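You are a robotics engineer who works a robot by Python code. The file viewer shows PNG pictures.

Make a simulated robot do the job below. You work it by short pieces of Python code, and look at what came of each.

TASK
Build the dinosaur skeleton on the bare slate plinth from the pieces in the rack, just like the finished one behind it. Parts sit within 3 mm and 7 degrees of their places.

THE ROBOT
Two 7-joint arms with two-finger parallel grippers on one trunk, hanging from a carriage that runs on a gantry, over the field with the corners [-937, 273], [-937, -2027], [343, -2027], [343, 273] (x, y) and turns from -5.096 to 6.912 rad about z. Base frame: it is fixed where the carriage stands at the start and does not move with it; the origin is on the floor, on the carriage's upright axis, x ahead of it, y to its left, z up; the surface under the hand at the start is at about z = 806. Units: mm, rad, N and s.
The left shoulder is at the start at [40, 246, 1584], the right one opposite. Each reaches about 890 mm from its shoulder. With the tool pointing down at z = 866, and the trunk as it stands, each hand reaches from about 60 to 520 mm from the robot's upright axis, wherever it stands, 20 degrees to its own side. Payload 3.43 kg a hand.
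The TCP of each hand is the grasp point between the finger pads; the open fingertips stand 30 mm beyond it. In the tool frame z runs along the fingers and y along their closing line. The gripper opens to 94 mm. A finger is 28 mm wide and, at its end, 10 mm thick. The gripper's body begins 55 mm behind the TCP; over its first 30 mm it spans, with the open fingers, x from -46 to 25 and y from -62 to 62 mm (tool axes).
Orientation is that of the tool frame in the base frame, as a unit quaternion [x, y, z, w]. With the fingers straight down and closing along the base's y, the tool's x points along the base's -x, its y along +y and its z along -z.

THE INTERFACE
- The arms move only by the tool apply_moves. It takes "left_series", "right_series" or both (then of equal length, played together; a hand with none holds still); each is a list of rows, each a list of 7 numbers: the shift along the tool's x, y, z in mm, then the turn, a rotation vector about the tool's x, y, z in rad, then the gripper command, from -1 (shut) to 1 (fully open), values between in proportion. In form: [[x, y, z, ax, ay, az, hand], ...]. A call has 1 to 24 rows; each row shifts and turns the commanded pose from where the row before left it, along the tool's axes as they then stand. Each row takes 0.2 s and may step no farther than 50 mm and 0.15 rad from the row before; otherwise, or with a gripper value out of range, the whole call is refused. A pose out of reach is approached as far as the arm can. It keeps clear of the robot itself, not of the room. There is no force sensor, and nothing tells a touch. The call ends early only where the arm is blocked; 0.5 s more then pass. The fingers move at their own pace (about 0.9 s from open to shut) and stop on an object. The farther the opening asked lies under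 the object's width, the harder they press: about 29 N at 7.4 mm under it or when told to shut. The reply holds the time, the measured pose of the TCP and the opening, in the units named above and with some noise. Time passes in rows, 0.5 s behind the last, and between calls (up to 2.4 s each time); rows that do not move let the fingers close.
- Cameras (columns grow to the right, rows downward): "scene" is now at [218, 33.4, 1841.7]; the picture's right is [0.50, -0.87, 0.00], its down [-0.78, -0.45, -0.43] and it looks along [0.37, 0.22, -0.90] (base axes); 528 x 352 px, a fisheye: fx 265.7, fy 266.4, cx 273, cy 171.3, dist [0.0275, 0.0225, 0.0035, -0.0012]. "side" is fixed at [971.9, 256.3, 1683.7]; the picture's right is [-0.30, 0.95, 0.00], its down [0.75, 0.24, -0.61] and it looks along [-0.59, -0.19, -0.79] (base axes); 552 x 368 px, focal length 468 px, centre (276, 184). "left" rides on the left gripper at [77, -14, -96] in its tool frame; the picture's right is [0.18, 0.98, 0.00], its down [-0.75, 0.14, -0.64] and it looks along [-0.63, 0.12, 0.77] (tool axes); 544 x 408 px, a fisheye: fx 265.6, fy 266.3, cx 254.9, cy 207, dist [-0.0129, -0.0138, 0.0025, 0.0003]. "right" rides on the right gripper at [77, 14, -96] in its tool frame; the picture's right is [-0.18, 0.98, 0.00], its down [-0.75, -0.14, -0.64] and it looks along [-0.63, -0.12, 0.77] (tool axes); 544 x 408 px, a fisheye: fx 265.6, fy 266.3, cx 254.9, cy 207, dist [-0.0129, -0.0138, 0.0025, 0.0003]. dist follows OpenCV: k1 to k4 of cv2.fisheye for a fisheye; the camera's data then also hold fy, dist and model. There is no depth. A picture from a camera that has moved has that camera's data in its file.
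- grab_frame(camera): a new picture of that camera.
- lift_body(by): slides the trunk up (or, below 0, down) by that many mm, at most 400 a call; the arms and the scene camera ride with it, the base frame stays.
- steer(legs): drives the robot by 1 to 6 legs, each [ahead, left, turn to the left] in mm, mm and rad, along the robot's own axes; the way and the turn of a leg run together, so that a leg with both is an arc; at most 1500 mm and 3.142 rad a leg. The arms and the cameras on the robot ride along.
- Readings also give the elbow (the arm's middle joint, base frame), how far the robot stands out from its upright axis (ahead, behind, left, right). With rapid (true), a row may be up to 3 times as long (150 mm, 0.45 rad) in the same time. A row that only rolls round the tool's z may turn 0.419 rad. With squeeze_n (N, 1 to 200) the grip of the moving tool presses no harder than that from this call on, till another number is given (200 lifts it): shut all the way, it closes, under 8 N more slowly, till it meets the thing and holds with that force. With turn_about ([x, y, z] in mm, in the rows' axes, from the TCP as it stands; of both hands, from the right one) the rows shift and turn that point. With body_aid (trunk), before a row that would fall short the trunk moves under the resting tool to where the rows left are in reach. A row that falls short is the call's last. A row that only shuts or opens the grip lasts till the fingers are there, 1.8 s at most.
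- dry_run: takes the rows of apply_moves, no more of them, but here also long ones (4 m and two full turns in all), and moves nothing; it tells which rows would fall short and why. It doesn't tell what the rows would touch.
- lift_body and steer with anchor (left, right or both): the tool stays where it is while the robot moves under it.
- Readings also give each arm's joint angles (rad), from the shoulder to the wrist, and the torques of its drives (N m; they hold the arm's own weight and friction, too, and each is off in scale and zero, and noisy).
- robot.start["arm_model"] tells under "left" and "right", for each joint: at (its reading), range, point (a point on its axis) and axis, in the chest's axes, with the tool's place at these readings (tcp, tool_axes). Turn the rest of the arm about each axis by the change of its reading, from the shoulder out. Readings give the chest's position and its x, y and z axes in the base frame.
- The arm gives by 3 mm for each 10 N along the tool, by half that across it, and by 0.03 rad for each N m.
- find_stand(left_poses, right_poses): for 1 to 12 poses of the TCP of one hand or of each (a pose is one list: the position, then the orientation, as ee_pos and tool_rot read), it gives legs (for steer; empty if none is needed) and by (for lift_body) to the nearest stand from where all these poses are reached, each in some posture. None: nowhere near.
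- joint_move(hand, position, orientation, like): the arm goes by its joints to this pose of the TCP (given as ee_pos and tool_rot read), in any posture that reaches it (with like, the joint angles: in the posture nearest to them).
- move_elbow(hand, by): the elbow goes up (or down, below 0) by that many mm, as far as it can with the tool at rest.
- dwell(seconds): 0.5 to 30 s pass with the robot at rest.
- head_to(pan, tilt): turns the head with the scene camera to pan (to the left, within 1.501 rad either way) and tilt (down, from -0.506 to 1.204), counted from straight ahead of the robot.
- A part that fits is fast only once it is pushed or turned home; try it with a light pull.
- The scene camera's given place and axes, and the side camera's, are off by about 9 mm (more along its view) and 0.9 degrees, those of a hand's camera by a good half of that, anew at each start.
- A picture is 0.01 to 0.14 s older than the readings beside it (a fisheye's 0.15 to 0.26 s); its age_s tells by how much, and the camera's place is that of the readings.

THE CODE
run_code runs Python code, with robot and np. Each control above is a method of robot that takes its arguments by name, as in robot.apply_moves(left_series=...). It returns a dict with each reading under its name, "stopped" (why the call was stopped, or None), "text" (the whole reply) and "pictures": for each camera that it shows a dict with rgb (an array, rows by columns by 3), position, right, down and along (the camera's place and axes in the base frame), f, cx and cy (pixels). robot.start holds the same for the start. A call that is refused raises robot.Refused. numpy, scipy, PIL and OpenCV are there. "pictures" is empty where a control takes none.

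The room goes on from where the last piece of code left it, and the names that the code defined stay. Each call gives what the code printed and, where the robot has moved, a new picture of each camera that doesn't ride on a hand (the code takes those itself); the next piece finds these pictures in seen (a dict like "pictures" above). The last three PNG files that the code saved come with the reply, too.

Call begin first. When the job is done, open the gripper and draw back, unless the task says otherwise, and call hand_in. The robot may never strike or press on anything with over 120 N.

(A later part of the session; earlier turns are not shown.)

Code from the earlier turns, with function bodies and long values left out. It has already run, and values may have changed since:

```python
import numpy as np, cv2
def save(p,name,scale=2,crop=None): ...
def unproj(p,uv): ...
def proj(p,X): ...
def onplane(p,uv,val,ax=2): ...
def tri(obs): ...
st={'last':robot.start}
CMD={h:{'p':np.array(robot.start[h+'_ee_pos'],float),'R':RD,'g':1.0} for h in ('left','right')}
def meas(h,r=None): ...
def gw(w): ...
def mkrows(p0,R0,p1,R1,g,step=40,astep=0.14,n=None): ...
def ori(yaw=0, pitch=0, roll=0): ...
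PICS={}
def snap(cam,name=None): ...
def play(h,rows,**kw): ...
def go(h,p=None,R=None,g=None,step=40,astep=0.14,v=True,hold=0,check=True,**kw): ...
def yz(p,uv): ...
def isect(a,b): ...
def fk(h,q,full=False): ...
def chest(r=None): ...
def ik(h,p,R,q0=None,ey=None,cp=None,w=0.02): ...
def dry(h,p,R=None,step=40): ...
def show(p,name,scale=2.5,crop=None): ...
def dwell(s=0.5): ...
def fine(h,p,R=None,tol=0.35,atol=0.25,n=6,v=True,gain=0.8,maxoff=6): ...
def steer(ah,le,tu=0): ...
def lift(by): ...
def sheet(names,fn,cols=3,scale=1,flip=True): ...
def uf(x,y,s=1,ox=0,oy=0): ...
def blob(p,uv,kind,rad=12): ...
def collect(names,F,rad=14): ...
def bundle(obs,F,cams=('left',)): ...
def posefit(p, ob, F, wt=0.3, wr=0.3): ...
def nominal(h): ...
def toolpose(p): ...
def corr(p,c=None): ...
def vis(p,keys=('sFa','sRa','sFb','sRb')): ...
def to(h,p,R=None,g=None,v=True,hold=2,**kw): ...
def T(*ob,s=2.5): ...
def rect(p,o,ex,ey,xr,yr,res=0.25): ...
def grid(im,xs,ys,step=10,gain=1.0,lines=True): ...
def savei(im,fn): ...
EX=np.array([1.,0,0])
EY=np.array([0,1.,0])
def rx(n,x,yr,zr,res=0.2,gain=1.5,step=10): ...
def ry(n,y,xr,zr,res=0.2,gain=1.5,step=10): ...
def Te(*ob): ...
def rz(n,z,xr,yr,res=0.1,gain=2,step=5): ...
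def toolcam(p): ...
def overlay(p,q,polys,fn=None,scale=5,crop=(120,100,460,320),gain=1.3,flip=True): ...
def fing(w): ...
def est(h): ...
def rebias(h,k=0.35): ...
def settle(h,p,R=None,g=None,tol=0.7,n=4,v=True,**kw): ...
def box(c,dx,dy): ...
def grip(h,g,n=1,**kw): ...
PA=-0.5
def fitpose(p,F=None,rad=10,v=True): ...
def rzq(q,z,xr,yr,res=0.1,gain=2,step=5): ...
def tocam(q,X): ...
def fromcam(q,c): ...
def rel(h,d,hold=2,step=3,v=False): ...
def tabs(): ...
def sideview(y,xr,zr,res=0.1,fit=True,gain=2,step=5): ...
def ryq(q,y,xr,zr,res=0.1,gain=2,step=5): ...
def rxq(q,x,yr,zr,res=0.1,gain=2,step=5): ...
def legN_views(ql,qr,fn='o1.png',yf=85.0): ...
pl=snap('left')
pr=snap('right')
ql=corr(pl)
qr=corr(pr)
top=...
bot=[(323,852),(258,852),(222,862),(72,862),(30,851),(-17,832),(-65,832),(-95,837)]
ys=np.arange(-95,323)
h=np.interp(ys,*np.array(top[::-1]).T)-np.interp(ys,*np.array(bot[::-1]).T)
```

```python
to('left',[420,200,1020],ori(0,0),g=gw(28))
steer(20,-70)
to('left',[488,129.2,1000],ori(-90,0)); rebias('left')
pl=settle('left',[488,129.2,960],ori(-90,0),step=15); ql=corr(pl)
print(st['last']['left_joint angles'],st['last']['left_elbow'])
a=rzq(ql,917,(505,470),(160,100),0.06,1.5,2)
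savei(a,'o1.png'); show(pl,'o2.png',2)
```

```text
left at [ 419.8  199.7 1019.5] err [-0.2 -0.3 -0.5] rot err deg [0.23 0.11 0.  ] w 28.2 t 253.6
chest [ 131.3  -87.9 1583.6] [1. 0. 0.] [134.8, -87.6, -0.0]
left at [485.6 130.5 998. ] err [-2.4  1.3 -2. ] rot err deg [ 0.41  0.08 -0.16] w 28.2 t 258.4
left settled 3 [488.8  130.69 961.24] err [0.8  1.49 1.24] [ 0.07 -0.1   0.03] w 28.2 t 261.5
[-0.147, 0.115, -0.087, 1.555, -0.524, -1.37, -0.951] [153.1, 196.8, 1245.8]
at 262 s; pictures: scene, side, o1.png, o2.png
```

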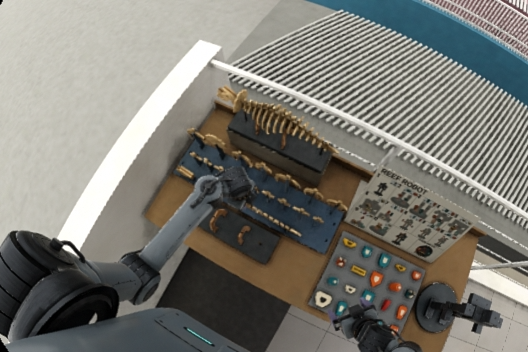

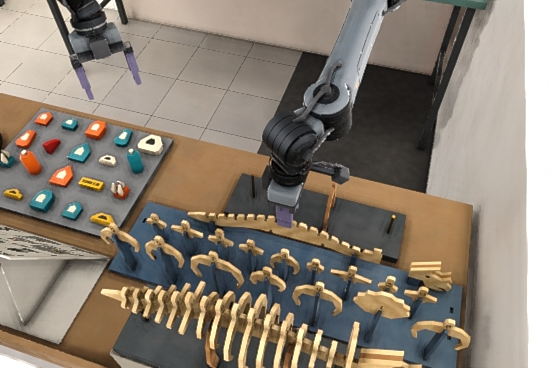

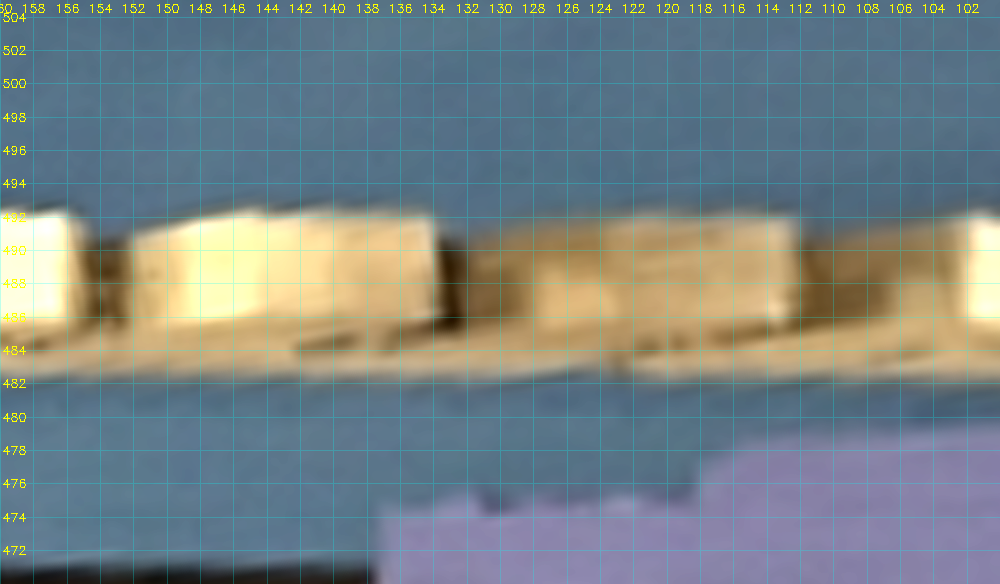

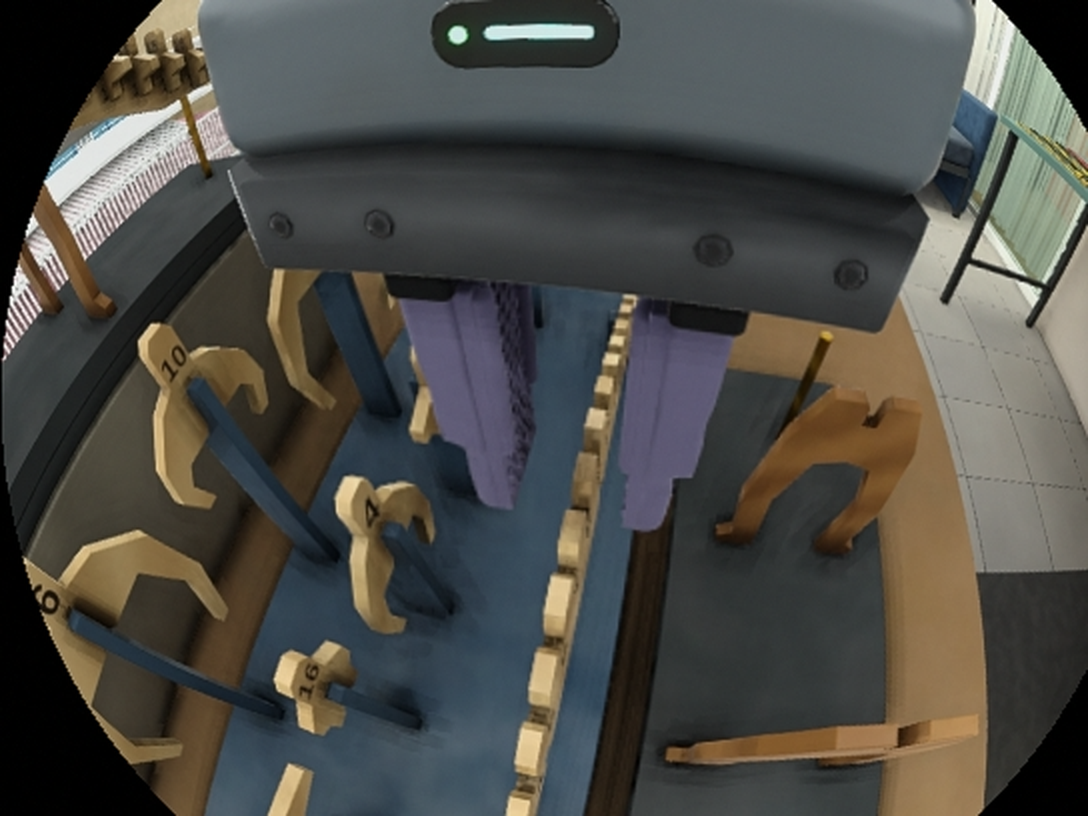

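```python
pl=settle('left',[488.5,129.2,903],ori(-90,0),step=10,n=3); ql=corr(pl)
def toolrect(p,z,xr,yr,res=0.06,gain=1.5,step=2):
    # plane z_tool = z; columns: tool y, rows: tool x
    return grid(*rect(toolcam(p),[0,0,z],EY,EX,yr,xr,res),step=step,gain=gain)
print(toolpose(pl)[0])
savei(toolrect(pl,toolpose(pl)[0][2]-917,(-25,45),(20,-20)),'o1.png')
```

```text
left settled 2 [489.39 128.5  902.71] err [ 0.89 -0.7  -0.29] [ 0.08 -0.08  0.02] w 28.2 t 264.6
[489.3  128.57 902.74]
at 265 s; pictures: scene, side, o1.png
```

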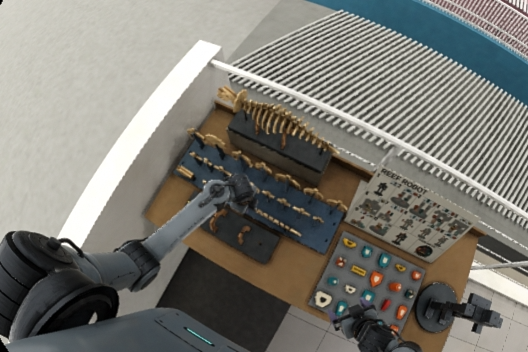

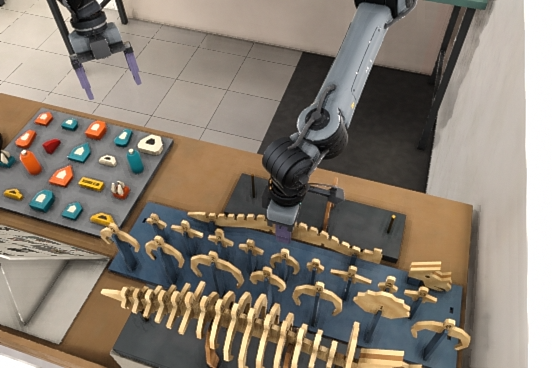

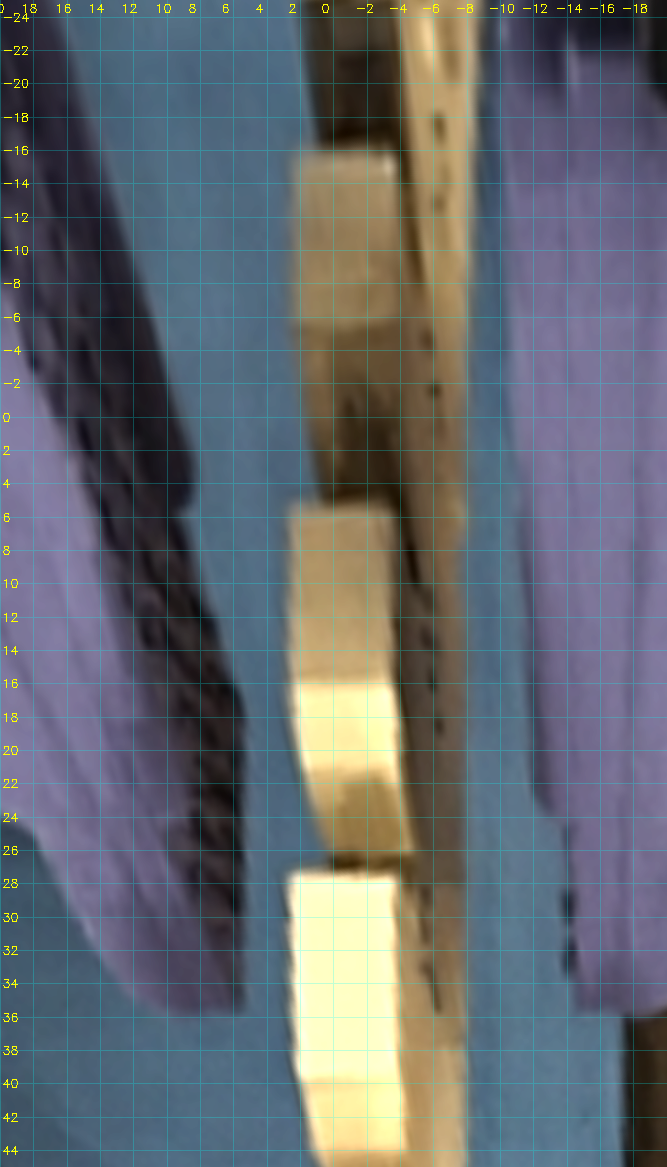

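```python
grip('left',-1)
pg=snap('left','sp_grasp')
rel('left',[0,0,6],step=3,v=True); rel('left',[0,0,14],step=4,v=True); print(st['last']['left_joint torques'])
go('left',[488.5,129.2,1035],step=15,hold=2)
p2=snap('left','sp_up')
savei(np.hstack([toolrect(x,-14.2,(-25,75),(15,-15),0.08) for x in (pg,p2)]),'o1.png')
print(dry('left',[375,150,1035]))
```

```text
left width 10.2 [488.9 128.7 902.8]
left at [489.5 127.4 909.2] err [ 0.69 -1.55  0.3 ] rot err deg [-0.02  0.02 -0.  ] w 10.2 t 266.8
left at [487.8 128.1 923.3] err [-1.01 -0.85  0.4 ] rot err deg [ 0.14  0.02 -0.  ] w 10.2 t 268.2
[7.85, 0.57, 2.22, 8.4, -0.05, -0.11, 0.04]
left at [ 488.9  128.6 1034.4] err [ 0.4 -0.6 -0.6] rot err deg [ 0.14  0.02 -0.  ] w 10.2 t 270.3
every row is in reach
at 270 s; pictures: scene, side, o1.png
```

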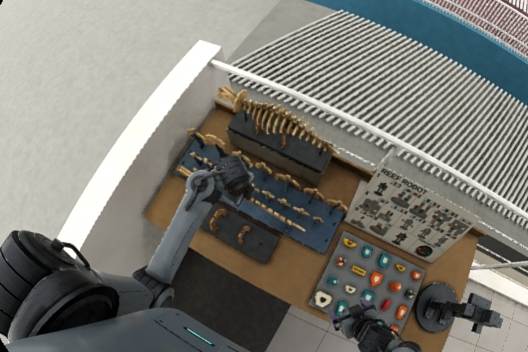

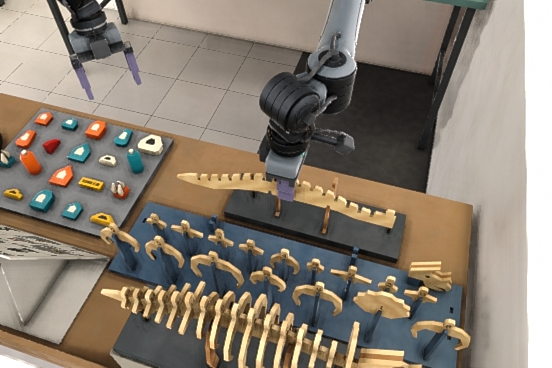

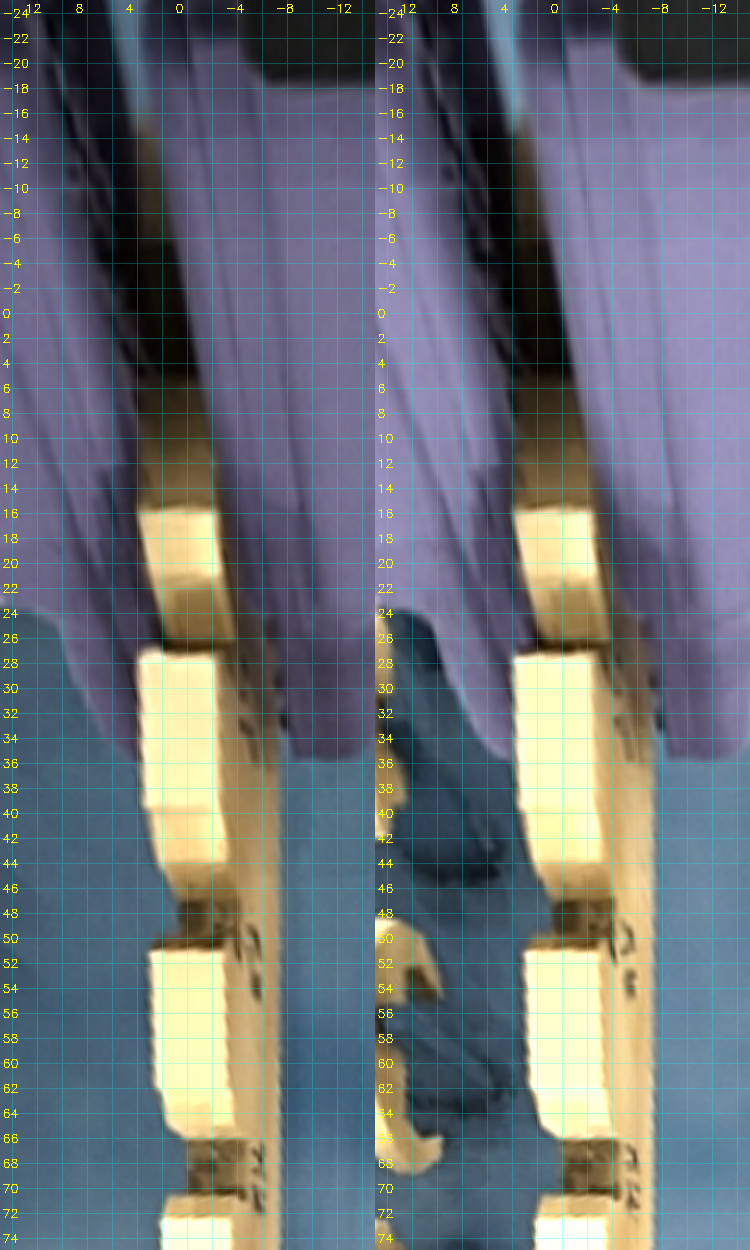

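```python
to('left',[375,160,1035],ori(-90,0),step=20)
to('left',[375,160,1035],ori(0,0),astep=0.08)
to('left',[380,165,1035],ori(90+PA,0),astep=0.08); rebias('left')
print(st['last']['left_joint angles'],st['last']['left_elbow'])
```

```text
left at [ 375.2  160.4 1034.7] err [ 0.2  0.4 -0.3] rot err deg [ 0.   -0.16 -0.16] w 10.2 t 272.0
left at [ 375.8  159.  1034.7] err [ 0.8 -1.  -0.3] rot err deg [-0.23  0.23  0.  ] w 10.2 t 276.7
left at [ 380.9  164.5 1034.7] err [ 0.9 -0.5 -0.3] rot err deg [0.   0.16 0.01] w 10.2 t 281.1
[-0.499, 0.051, -0.157, 2.033, 0.693, -1.522, 1.031] [38.0, 173.6, 1269.6]
at 281 s; pictures: scene, side
```

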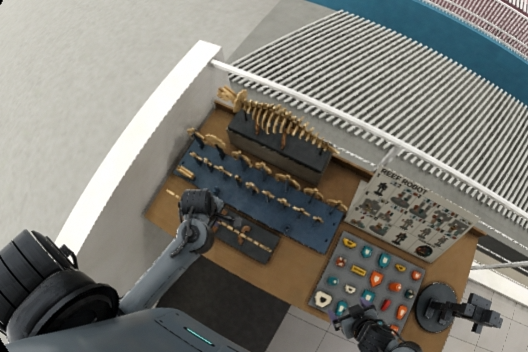

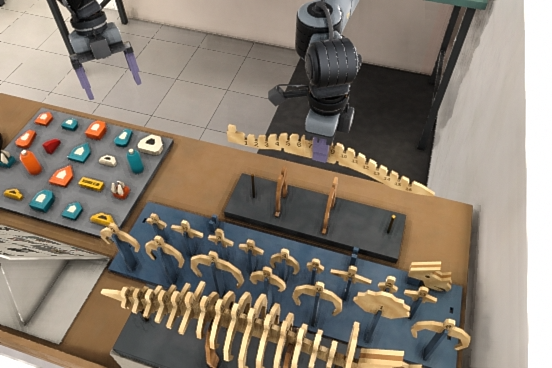

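```python
steer(-20,50)
to('left',[391.3,165.05,1020],ori(90+PA,0),step=20); rebias('left')
to('right',[280,-60,990],ori(40,40))
print(dry('right',[300,70,950],ori(35,45)))
to('right',[300,70,950],ori(35,45),step=20); dwell(); rebias('right')
pl=settle('left',[391.3,165.05,983],ori(90+PA,0),step=10)
pr=snap('right'); ql=corr(pl); qr=corr(pr)
show(pl,'o1.png',2); show(pr,'o2.png',2.5)
```

```text
chest [ 111.1  -37.2 1583.5] [1. 0. 0.] [113.5, -35.5, -0.002]
left at [ 391.5  163.4 1019.3] err [ 0.2  -1.65 -0.7 ] rot err deg [0.   0.16 0.01] w 10.2 t 284.9
right at [280.5 -61.4 990.3] err [ 0.5 -1.4  0.3] rot err deg [ 0.09 -0.19 -0.02] w 93.8 t 287.0
every row is in reach
right at [302.2  71.4 948.9] err [ 2.2  1.4 -1.1] rot err deg [ 0.17  0.05 -0.14] w 93.8 t 289.0
left settled 3 [391.77 163.89 983.05] err [ 0.47 -1.16  0.05] [ 0.03  0.16 -0.04] w 10.2 t 292.9
at 293 s; pictures: scene, side, o1.png, o2.png
```

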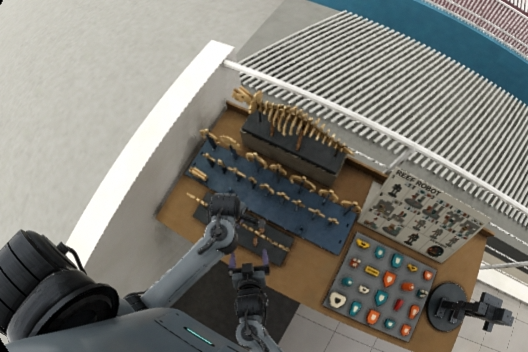

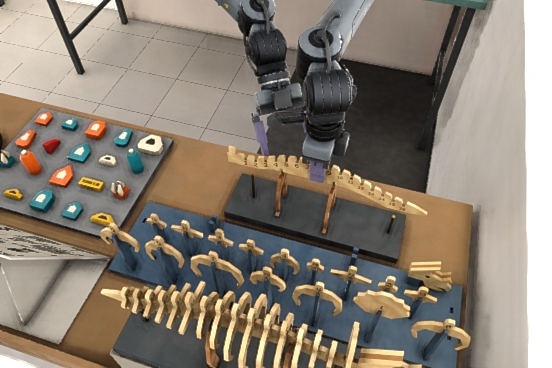

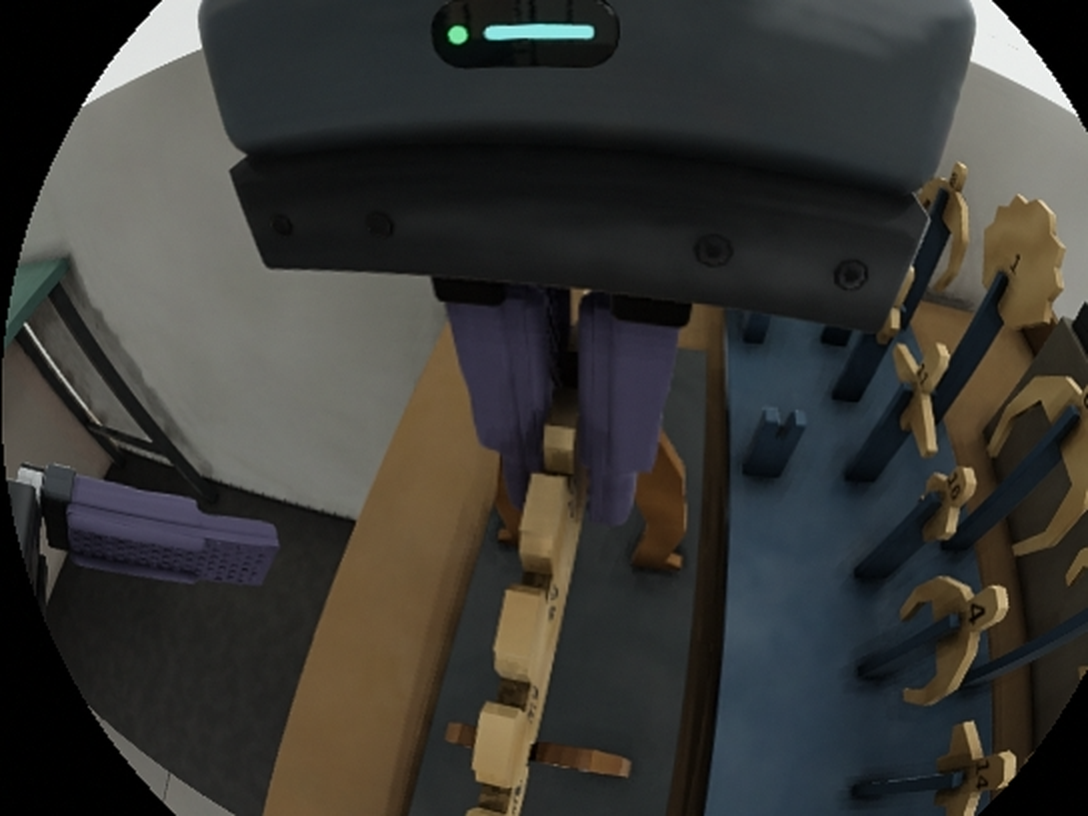

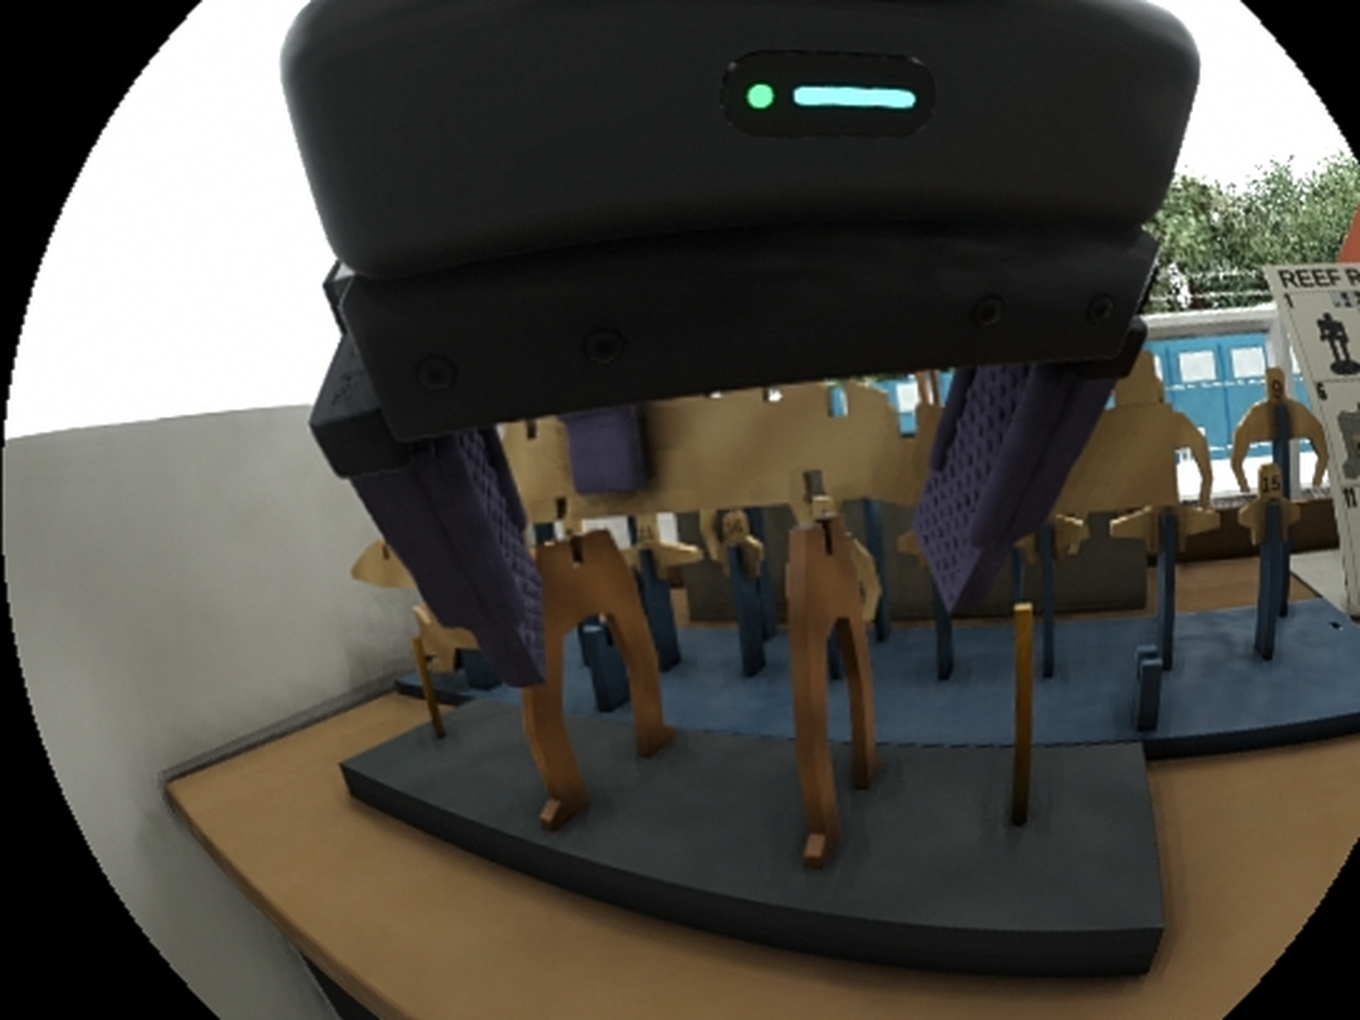

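```python
def spine_views(ql,qr,zr=(962,912)):
    a=np.hstack([rxq(qr,387.4,(108,68),zr,0.06,2,2),rxq(qr,388.1,(218,178),zr,0.06,2,2)])
    b=np.hstack([rzq(ql,934.7,(412,372),(108,68),0.06,2,2),rzq(ql,toolpose(pl)[0][2]-40.8,(412,372),(108,68),0.06,2,2)])
    savei(np.vstack([a,b]),'o1.png')
spine_views(ql,qr)
```

```text
at 293 s; pictures: o1.png
```

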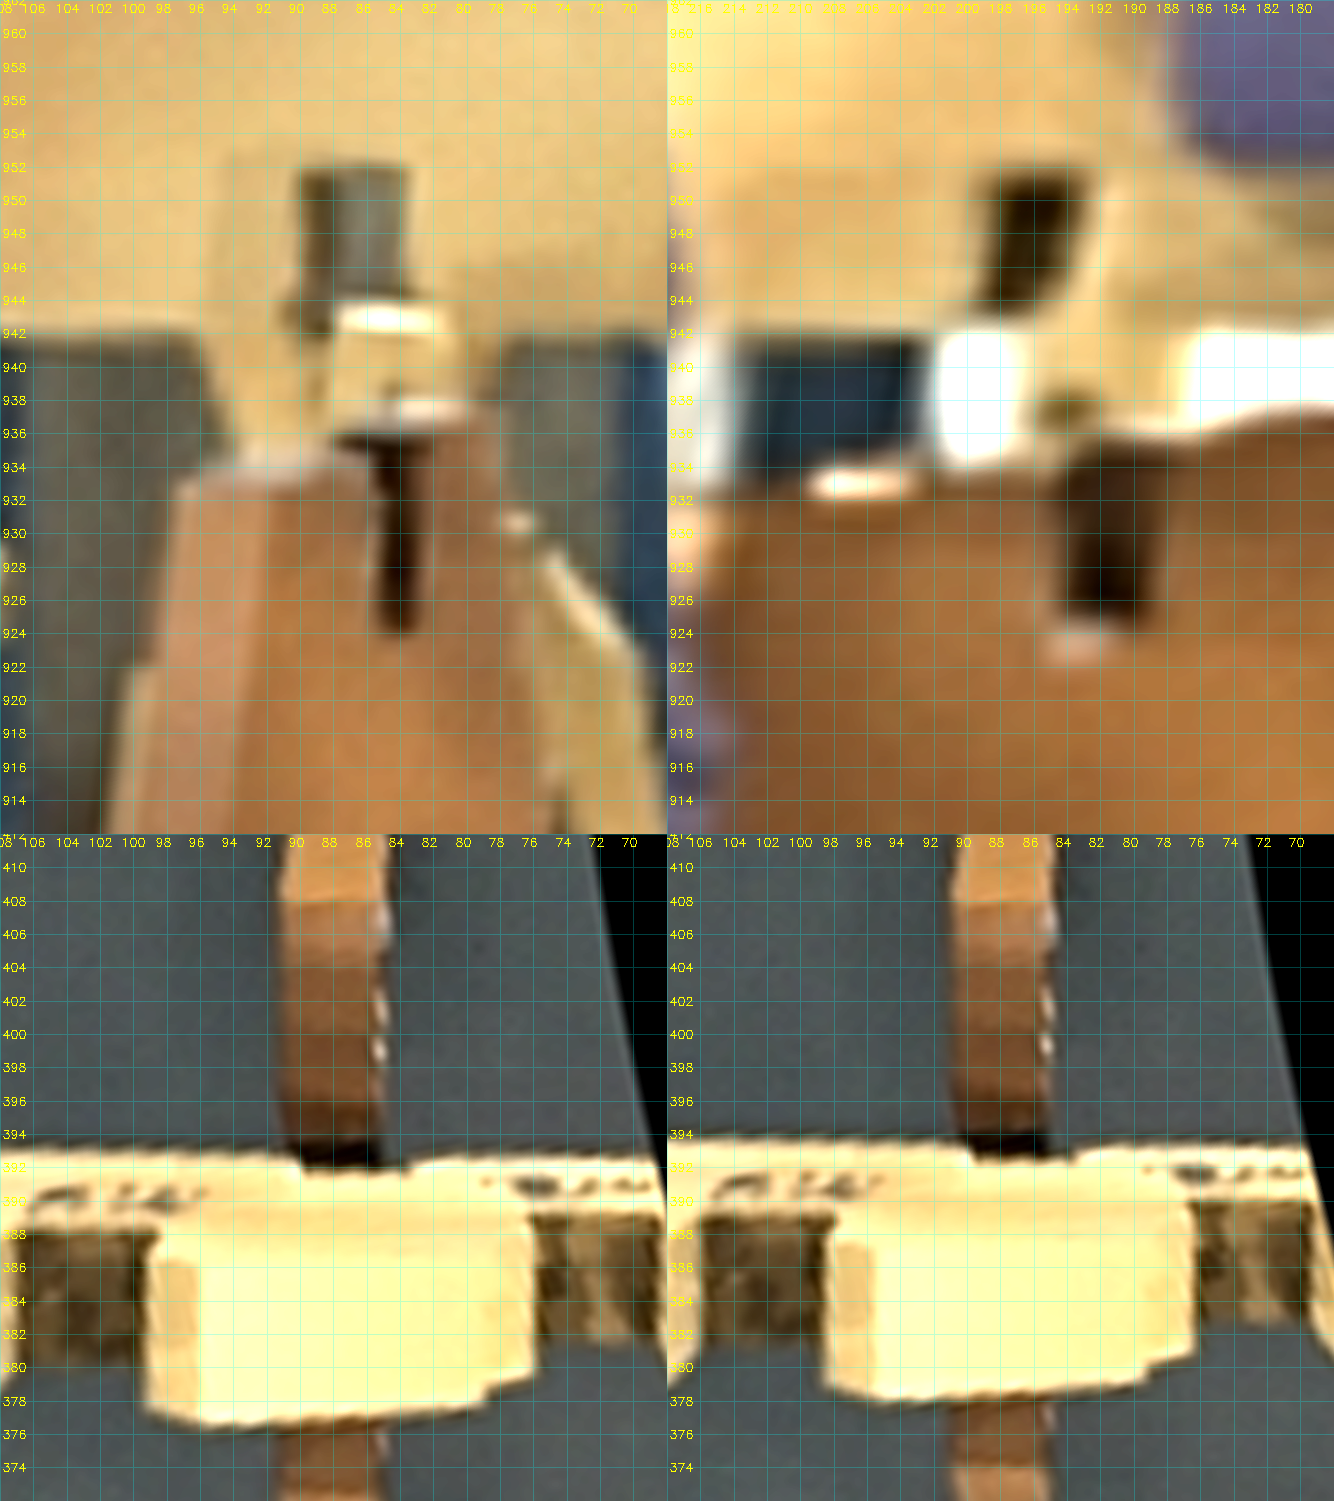

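```python
rel('left',[0,1.3,-4],step=3,v=True)
pl=snap('left'); pr=snap('right'); ql=corr(pl); qr=corr(pr); spine_views(ql,qr)
```

```text
left at [392.6 167.5 980.8] err [1.14 1.56 1.78] rot err deg [-0.01  0.13  0.02] w 10.2 t 293.8
at 294 s; pictures: scene, side, o1.png
```

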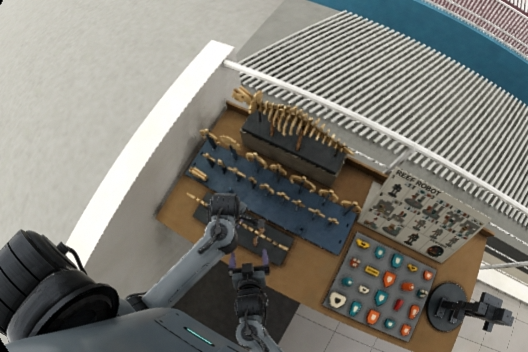

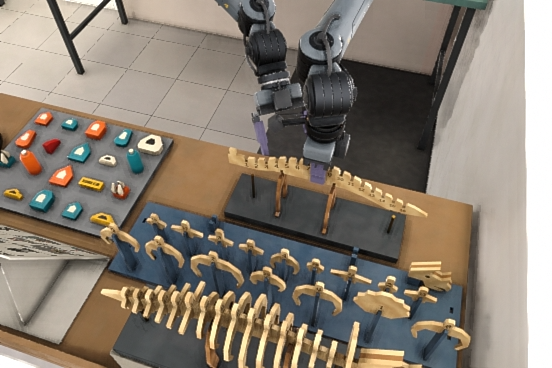

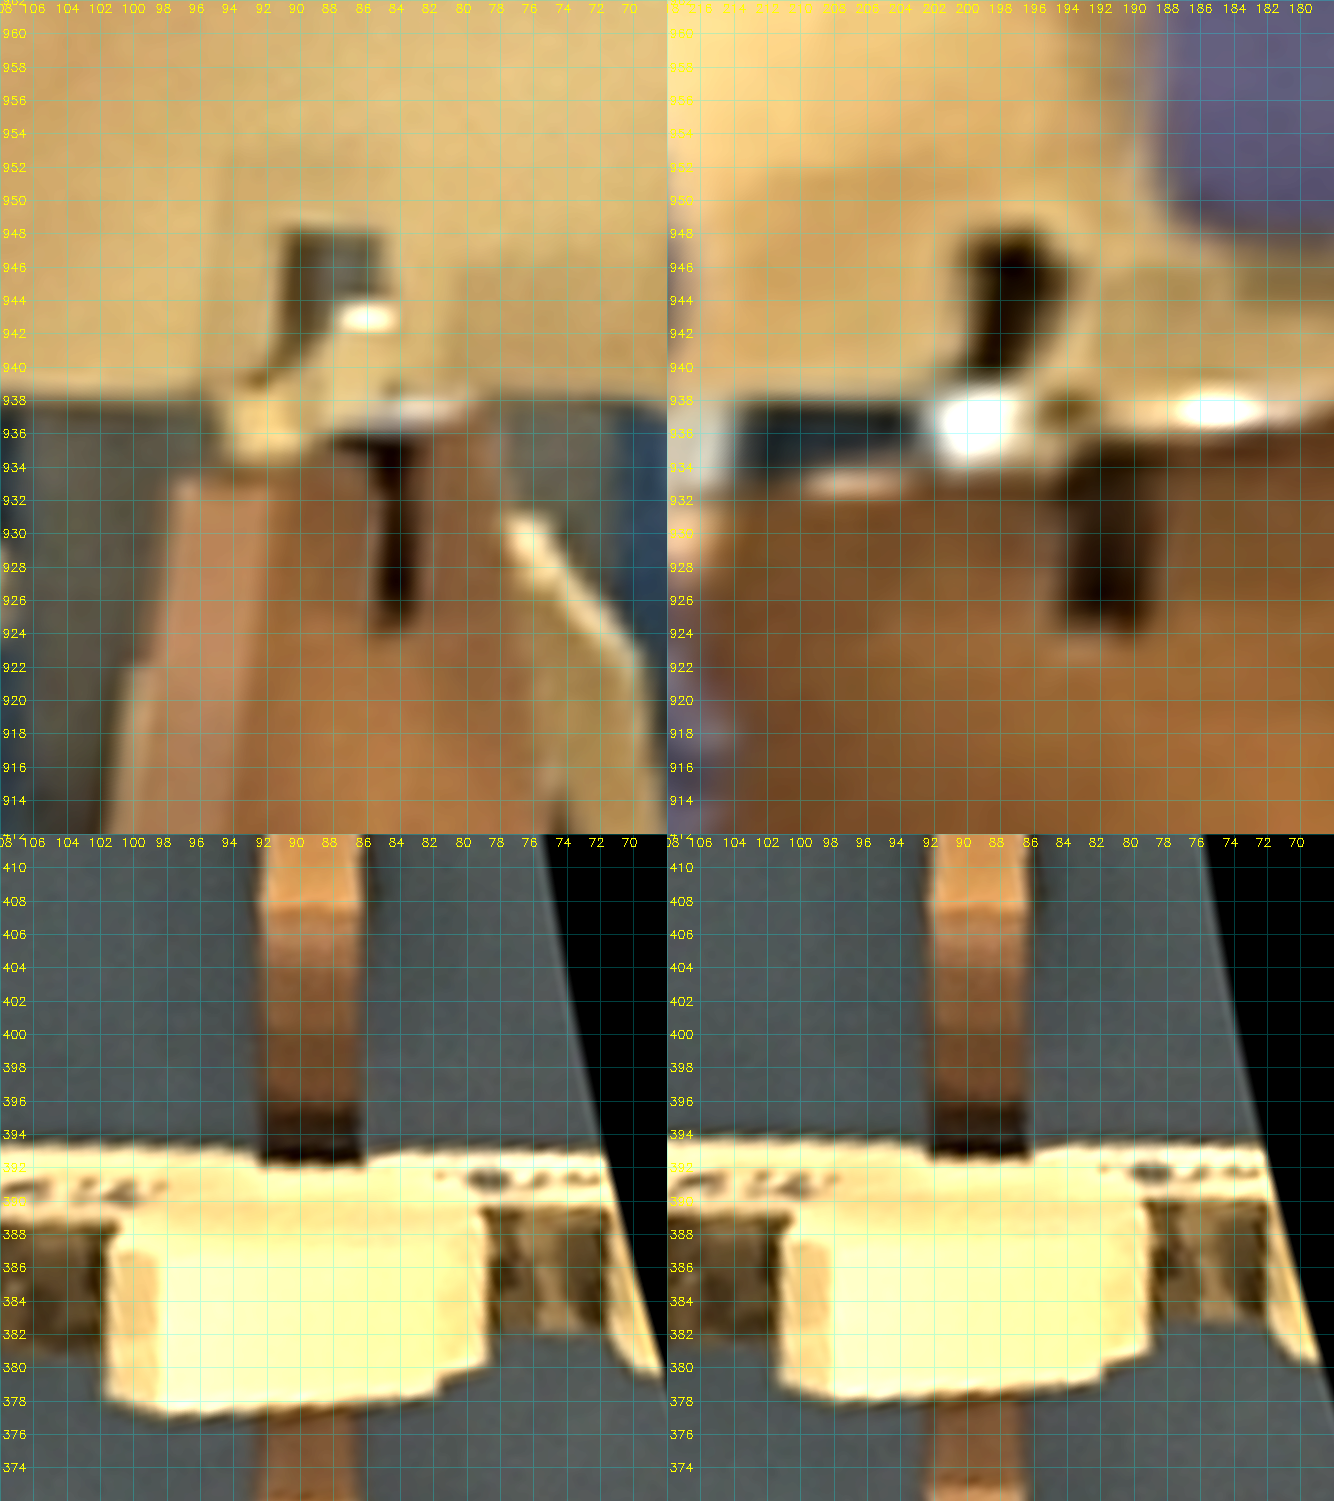

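```python
def descend(h,zend,dz=3,lagmax=2.8,v=True):
    # go down till the commanded z is zend, or the hand lags behind by lagmax
    while CMD[h]['p'][2]>zend+0.01:
        d=min(dz,CMD[h]['p'][2]-zend); rel(h,[0,0,-d],step=max(d/2,1),hold=1)
        e,Re,p=est(h); lag=e-CMD[h]['p']
        if v: print('  z %.1f'%e[2],'lag',lag,'T4',st['last'][h+'_joint torques'][3])
        if lag[2]>lagmax: return False,e
    return True,e
print(descend('left',949))
pl=snap('left'); pr=snap('right'); ql=corr(pl); qr=corr(pr)
savei(rxq(qr,387.6,(380,-40),(990,860),0.25,1.6,10),'o1.png')
```

```text
z 976.0 lag [0.19 0.09 0.02] T4 7.99
  z 973.3 lag [ 1.27 -0.57  0.33] T4 7.76
  z 970.8 lag [-0.05 -0.65  0.78] T4 7.47
  z 967.2 lag [ 1.03 -0.34  0.2 ] T4 8.03
  z 964.2 lag [ 0.91 -0.64  0.23] T4 8.02
  z 963.0 lag [0.74 0.22 2.01] T4 7.64
  z 960.0 lag [1.3  0.23 1.96] T4 8.16
  z 956.2 lag [ 1.78 -0.2   1.17] T4 8.2
  z 954.0 lag [0.67 0.07 1.94] T4 7.59
  z 953.8 lag [0.9  0.61 4.75] T4 3.67
(False, array([392.36, 166.56, 953.77]))
at 302 s; pictures: scene, side, o1.png
```

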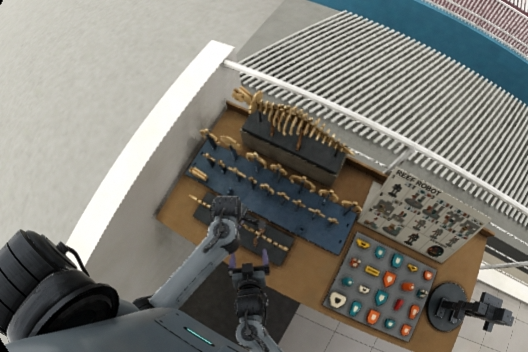

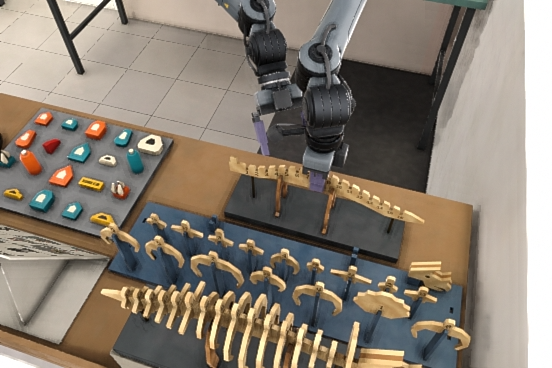

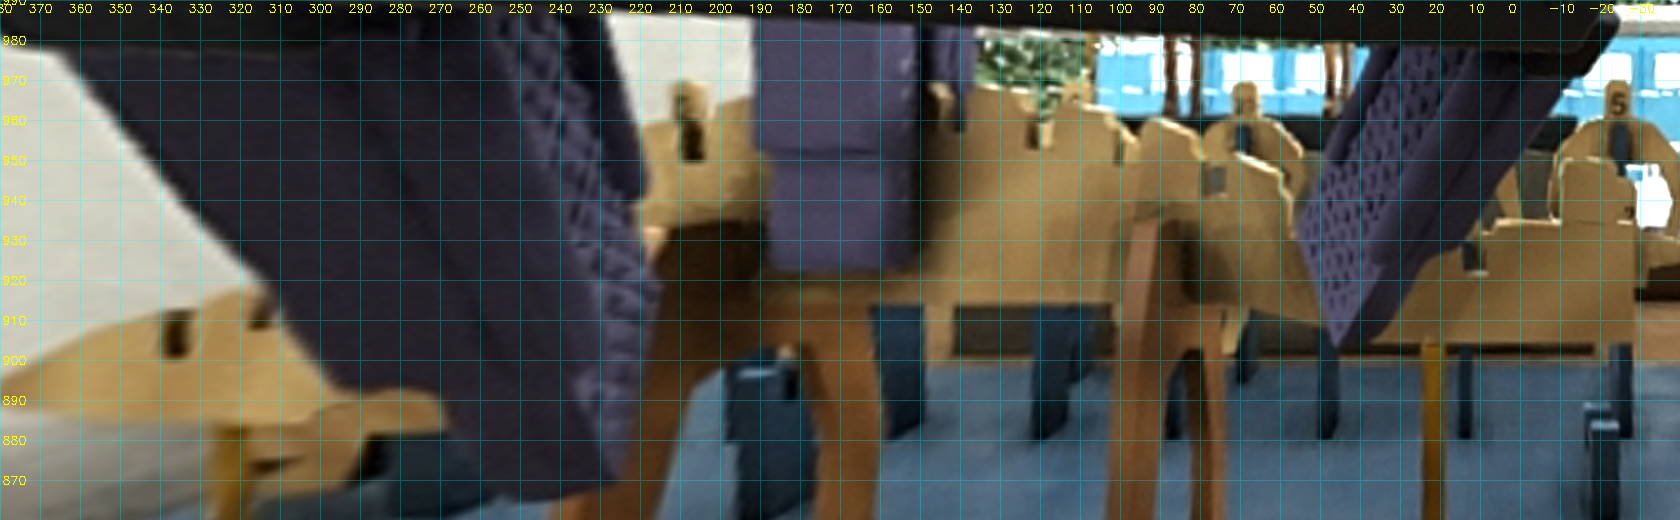

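```python
rel('left',[0,0,3],step=2,v=True)
grip('left',gw(24))
rel('left',[0,0,30],step=8); rel('left',[0,0,40],step=15)
to('right',[270,-60,990],ori(40,40),step=25); to('right',[300,-260,1040],ori(45,15))
views=[([391,165,1020],(90,0)),([391,300,1000],(90,0)),([400,230,1030],(0,0)),([380,330,1000],(0,10)),([380,200,1020],(0,15)),([380,90,1010],(0,15)),([391,40,1010],(-90,0)),([391,180,1020],(-90,0))]
for i,(p_,o) in enumerate(views):
    try:
        to('left',p_,ori(*o),g=1); dwell(.5); rebias('left'); snap('left',f'k{i}')
    except RuntimeError as e: print(i,e)
sheet([f'k{i}' for i in range(8) if f'k{i}' in PICS],'sheet.png',3)
```

```text
left at [392.  165.8 953.6] err [ 0.54 -0.14  1.58] rot err deg [-0.17  0.29  0.02] w 10.2 t 302.9
left width 24.1 [391.8 165.8 951.8]
right at [272.2 -60.2 990.4] err [ 2.2 -0.2  0.4] rot err deg [ 0.24  0.13 -0.06] w 93.8 t 308.6
right at [ 298.9 -259.8 1037.9] err [-1.1  0.2 -2.1] rot err deg [ 0.11 -0.02  0.22] w 93.8 t 310.4
left at [ 392.7  165.9 1019.9] err [ 1.7  0.9 -0.1] rot err deg [-0.16  0.    0.  ] w 94.3 t 311.5
left at [ 390.1  300.7 1001.2] err [-0.9  0.7  1.2] rot err deg [-0.16  0.    0.  ] w 94.3 t 313.5
left at [ 400.5  229.8 1031.6] err [ 0.5 -0.2  1.6] rot err deg [-0.11 -0.34 -0.23] w 94.3 t 317.1
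left at [ 382.7  328.7 1002. ] err [ 2.7 -1.3  2. ] rot err deg [-0.1   0.13 -0.12] w 94.3 t 319.3
left at [ 382.4  199.6 1019.3] err [ 2.4 -0.4 -0.7] rot err deg [0.11 0.18 0.01] w 94.3 t 321.1
left at [ 379.1   90.8 1010.1] err [-0.9  0.8  0.1] rot err deg [-0.13 -0.06  0.1 ] w 94.3 t 323.0
left at [ 390.6   41.1 1008.9] err [-0.4  1.1 -1.1] rot err deg [-0.16 -0.   -0.16] w 94.3 t 326.5
left at [ 391.3  179.3 1020.6] err [ 0.3 -0.7  0.6] rot err deg [-0.16 -0.   -0.08] w 94.3 t 328.3
at 329 s; pictures: scene, side, sheet.png
```

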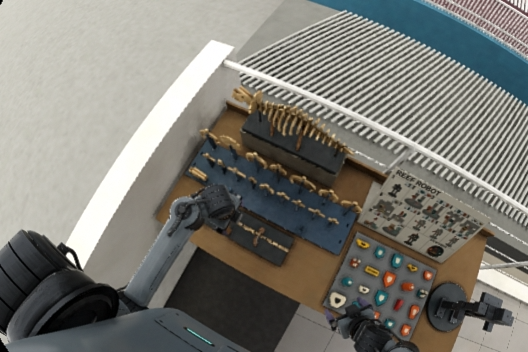

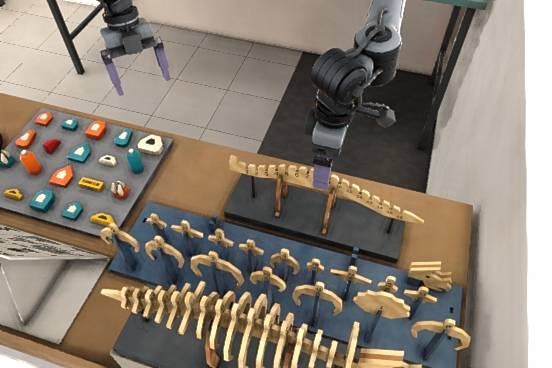

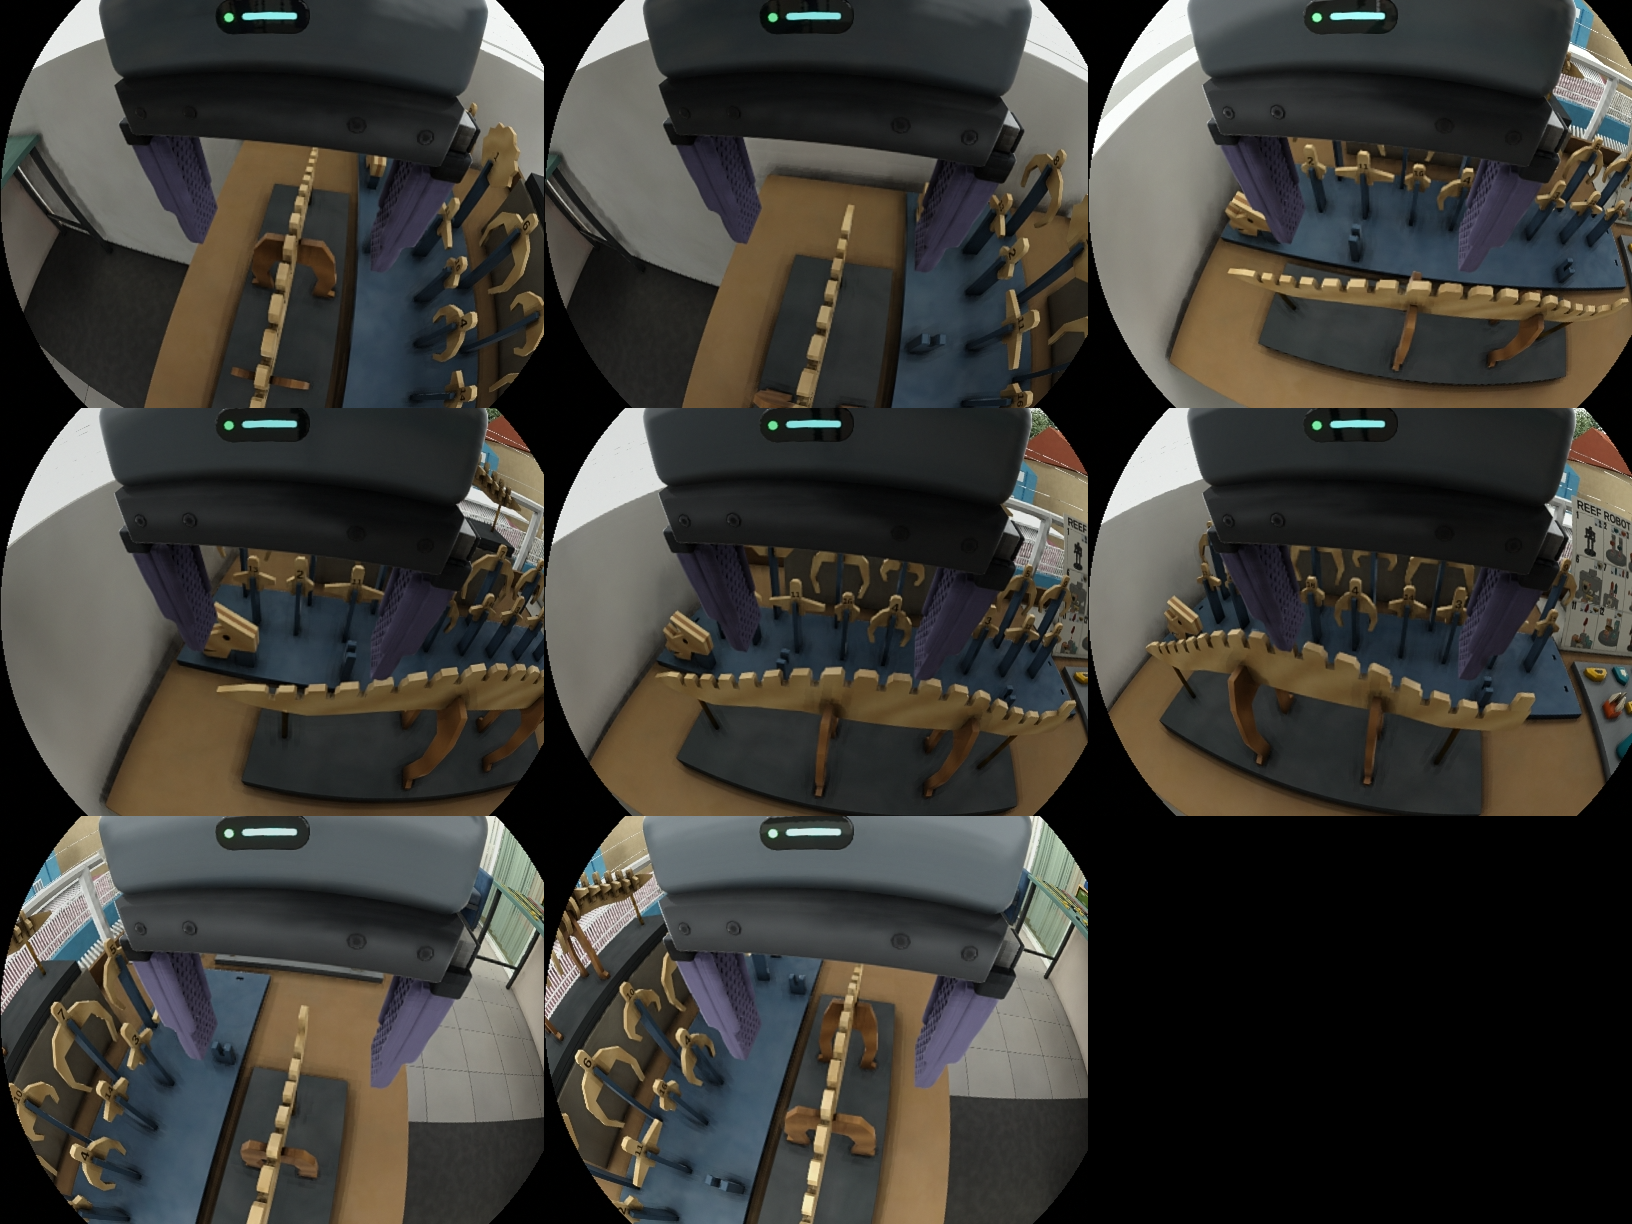

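```python
SB=dict(zip(range(1,17),np.array([869.7,872.5,879.5,888.8,897.3,901.2,904.7,904.5,903.3,897.8,891,881.3,872,863.7,855.7,848.8])+51.0))
SY={k:11.03+22*(k-1) for k in SB}
def ztop(y): return np.interp(y,[-30]+[SY[k] for k in SB]+[360,389],[933.3]+[SB[k]+12 for k in SB]+[909,891])
def toprect(q,yr,xr,res=0.1,gain=1.5,step=5):
    q=corr(q); ys=np.arange(yr[0],yr[1],-res); xs=np.arange(xr[0],xr[1],-res)
    X=np.stack(np.broadcast_arrays(xs[:,None],ys[None,:],ztop(ys)[None,:]),-1)
    uv=proj(q,X.reshape(-1,3)).reshape(len(xs),len(ys),2).astype(np.float32)
    return grid(cv2.remap(q['rgb'],uv[...,0],uv[...,1],cv2.INTER_CUBIC),ys,xs,step=step,gain=gain)
savei(np.vstack([toprect(PICS[n],(y,y-170),(403,380)) for n,y in [('k1',390),('k0',250),('k7',270),('k6',130)]]),'o1.png')
savei(np.vstack([rx(n,388,(y,y-170),zr,0.1,step=5) for n,y,zr in [('k3',385,(950,895)),('k4',260,(975,925)),('k5',135,(970,915))]]),'o2.png')
```

```text
at 329 s; pictures: o1.png, o2.png
```

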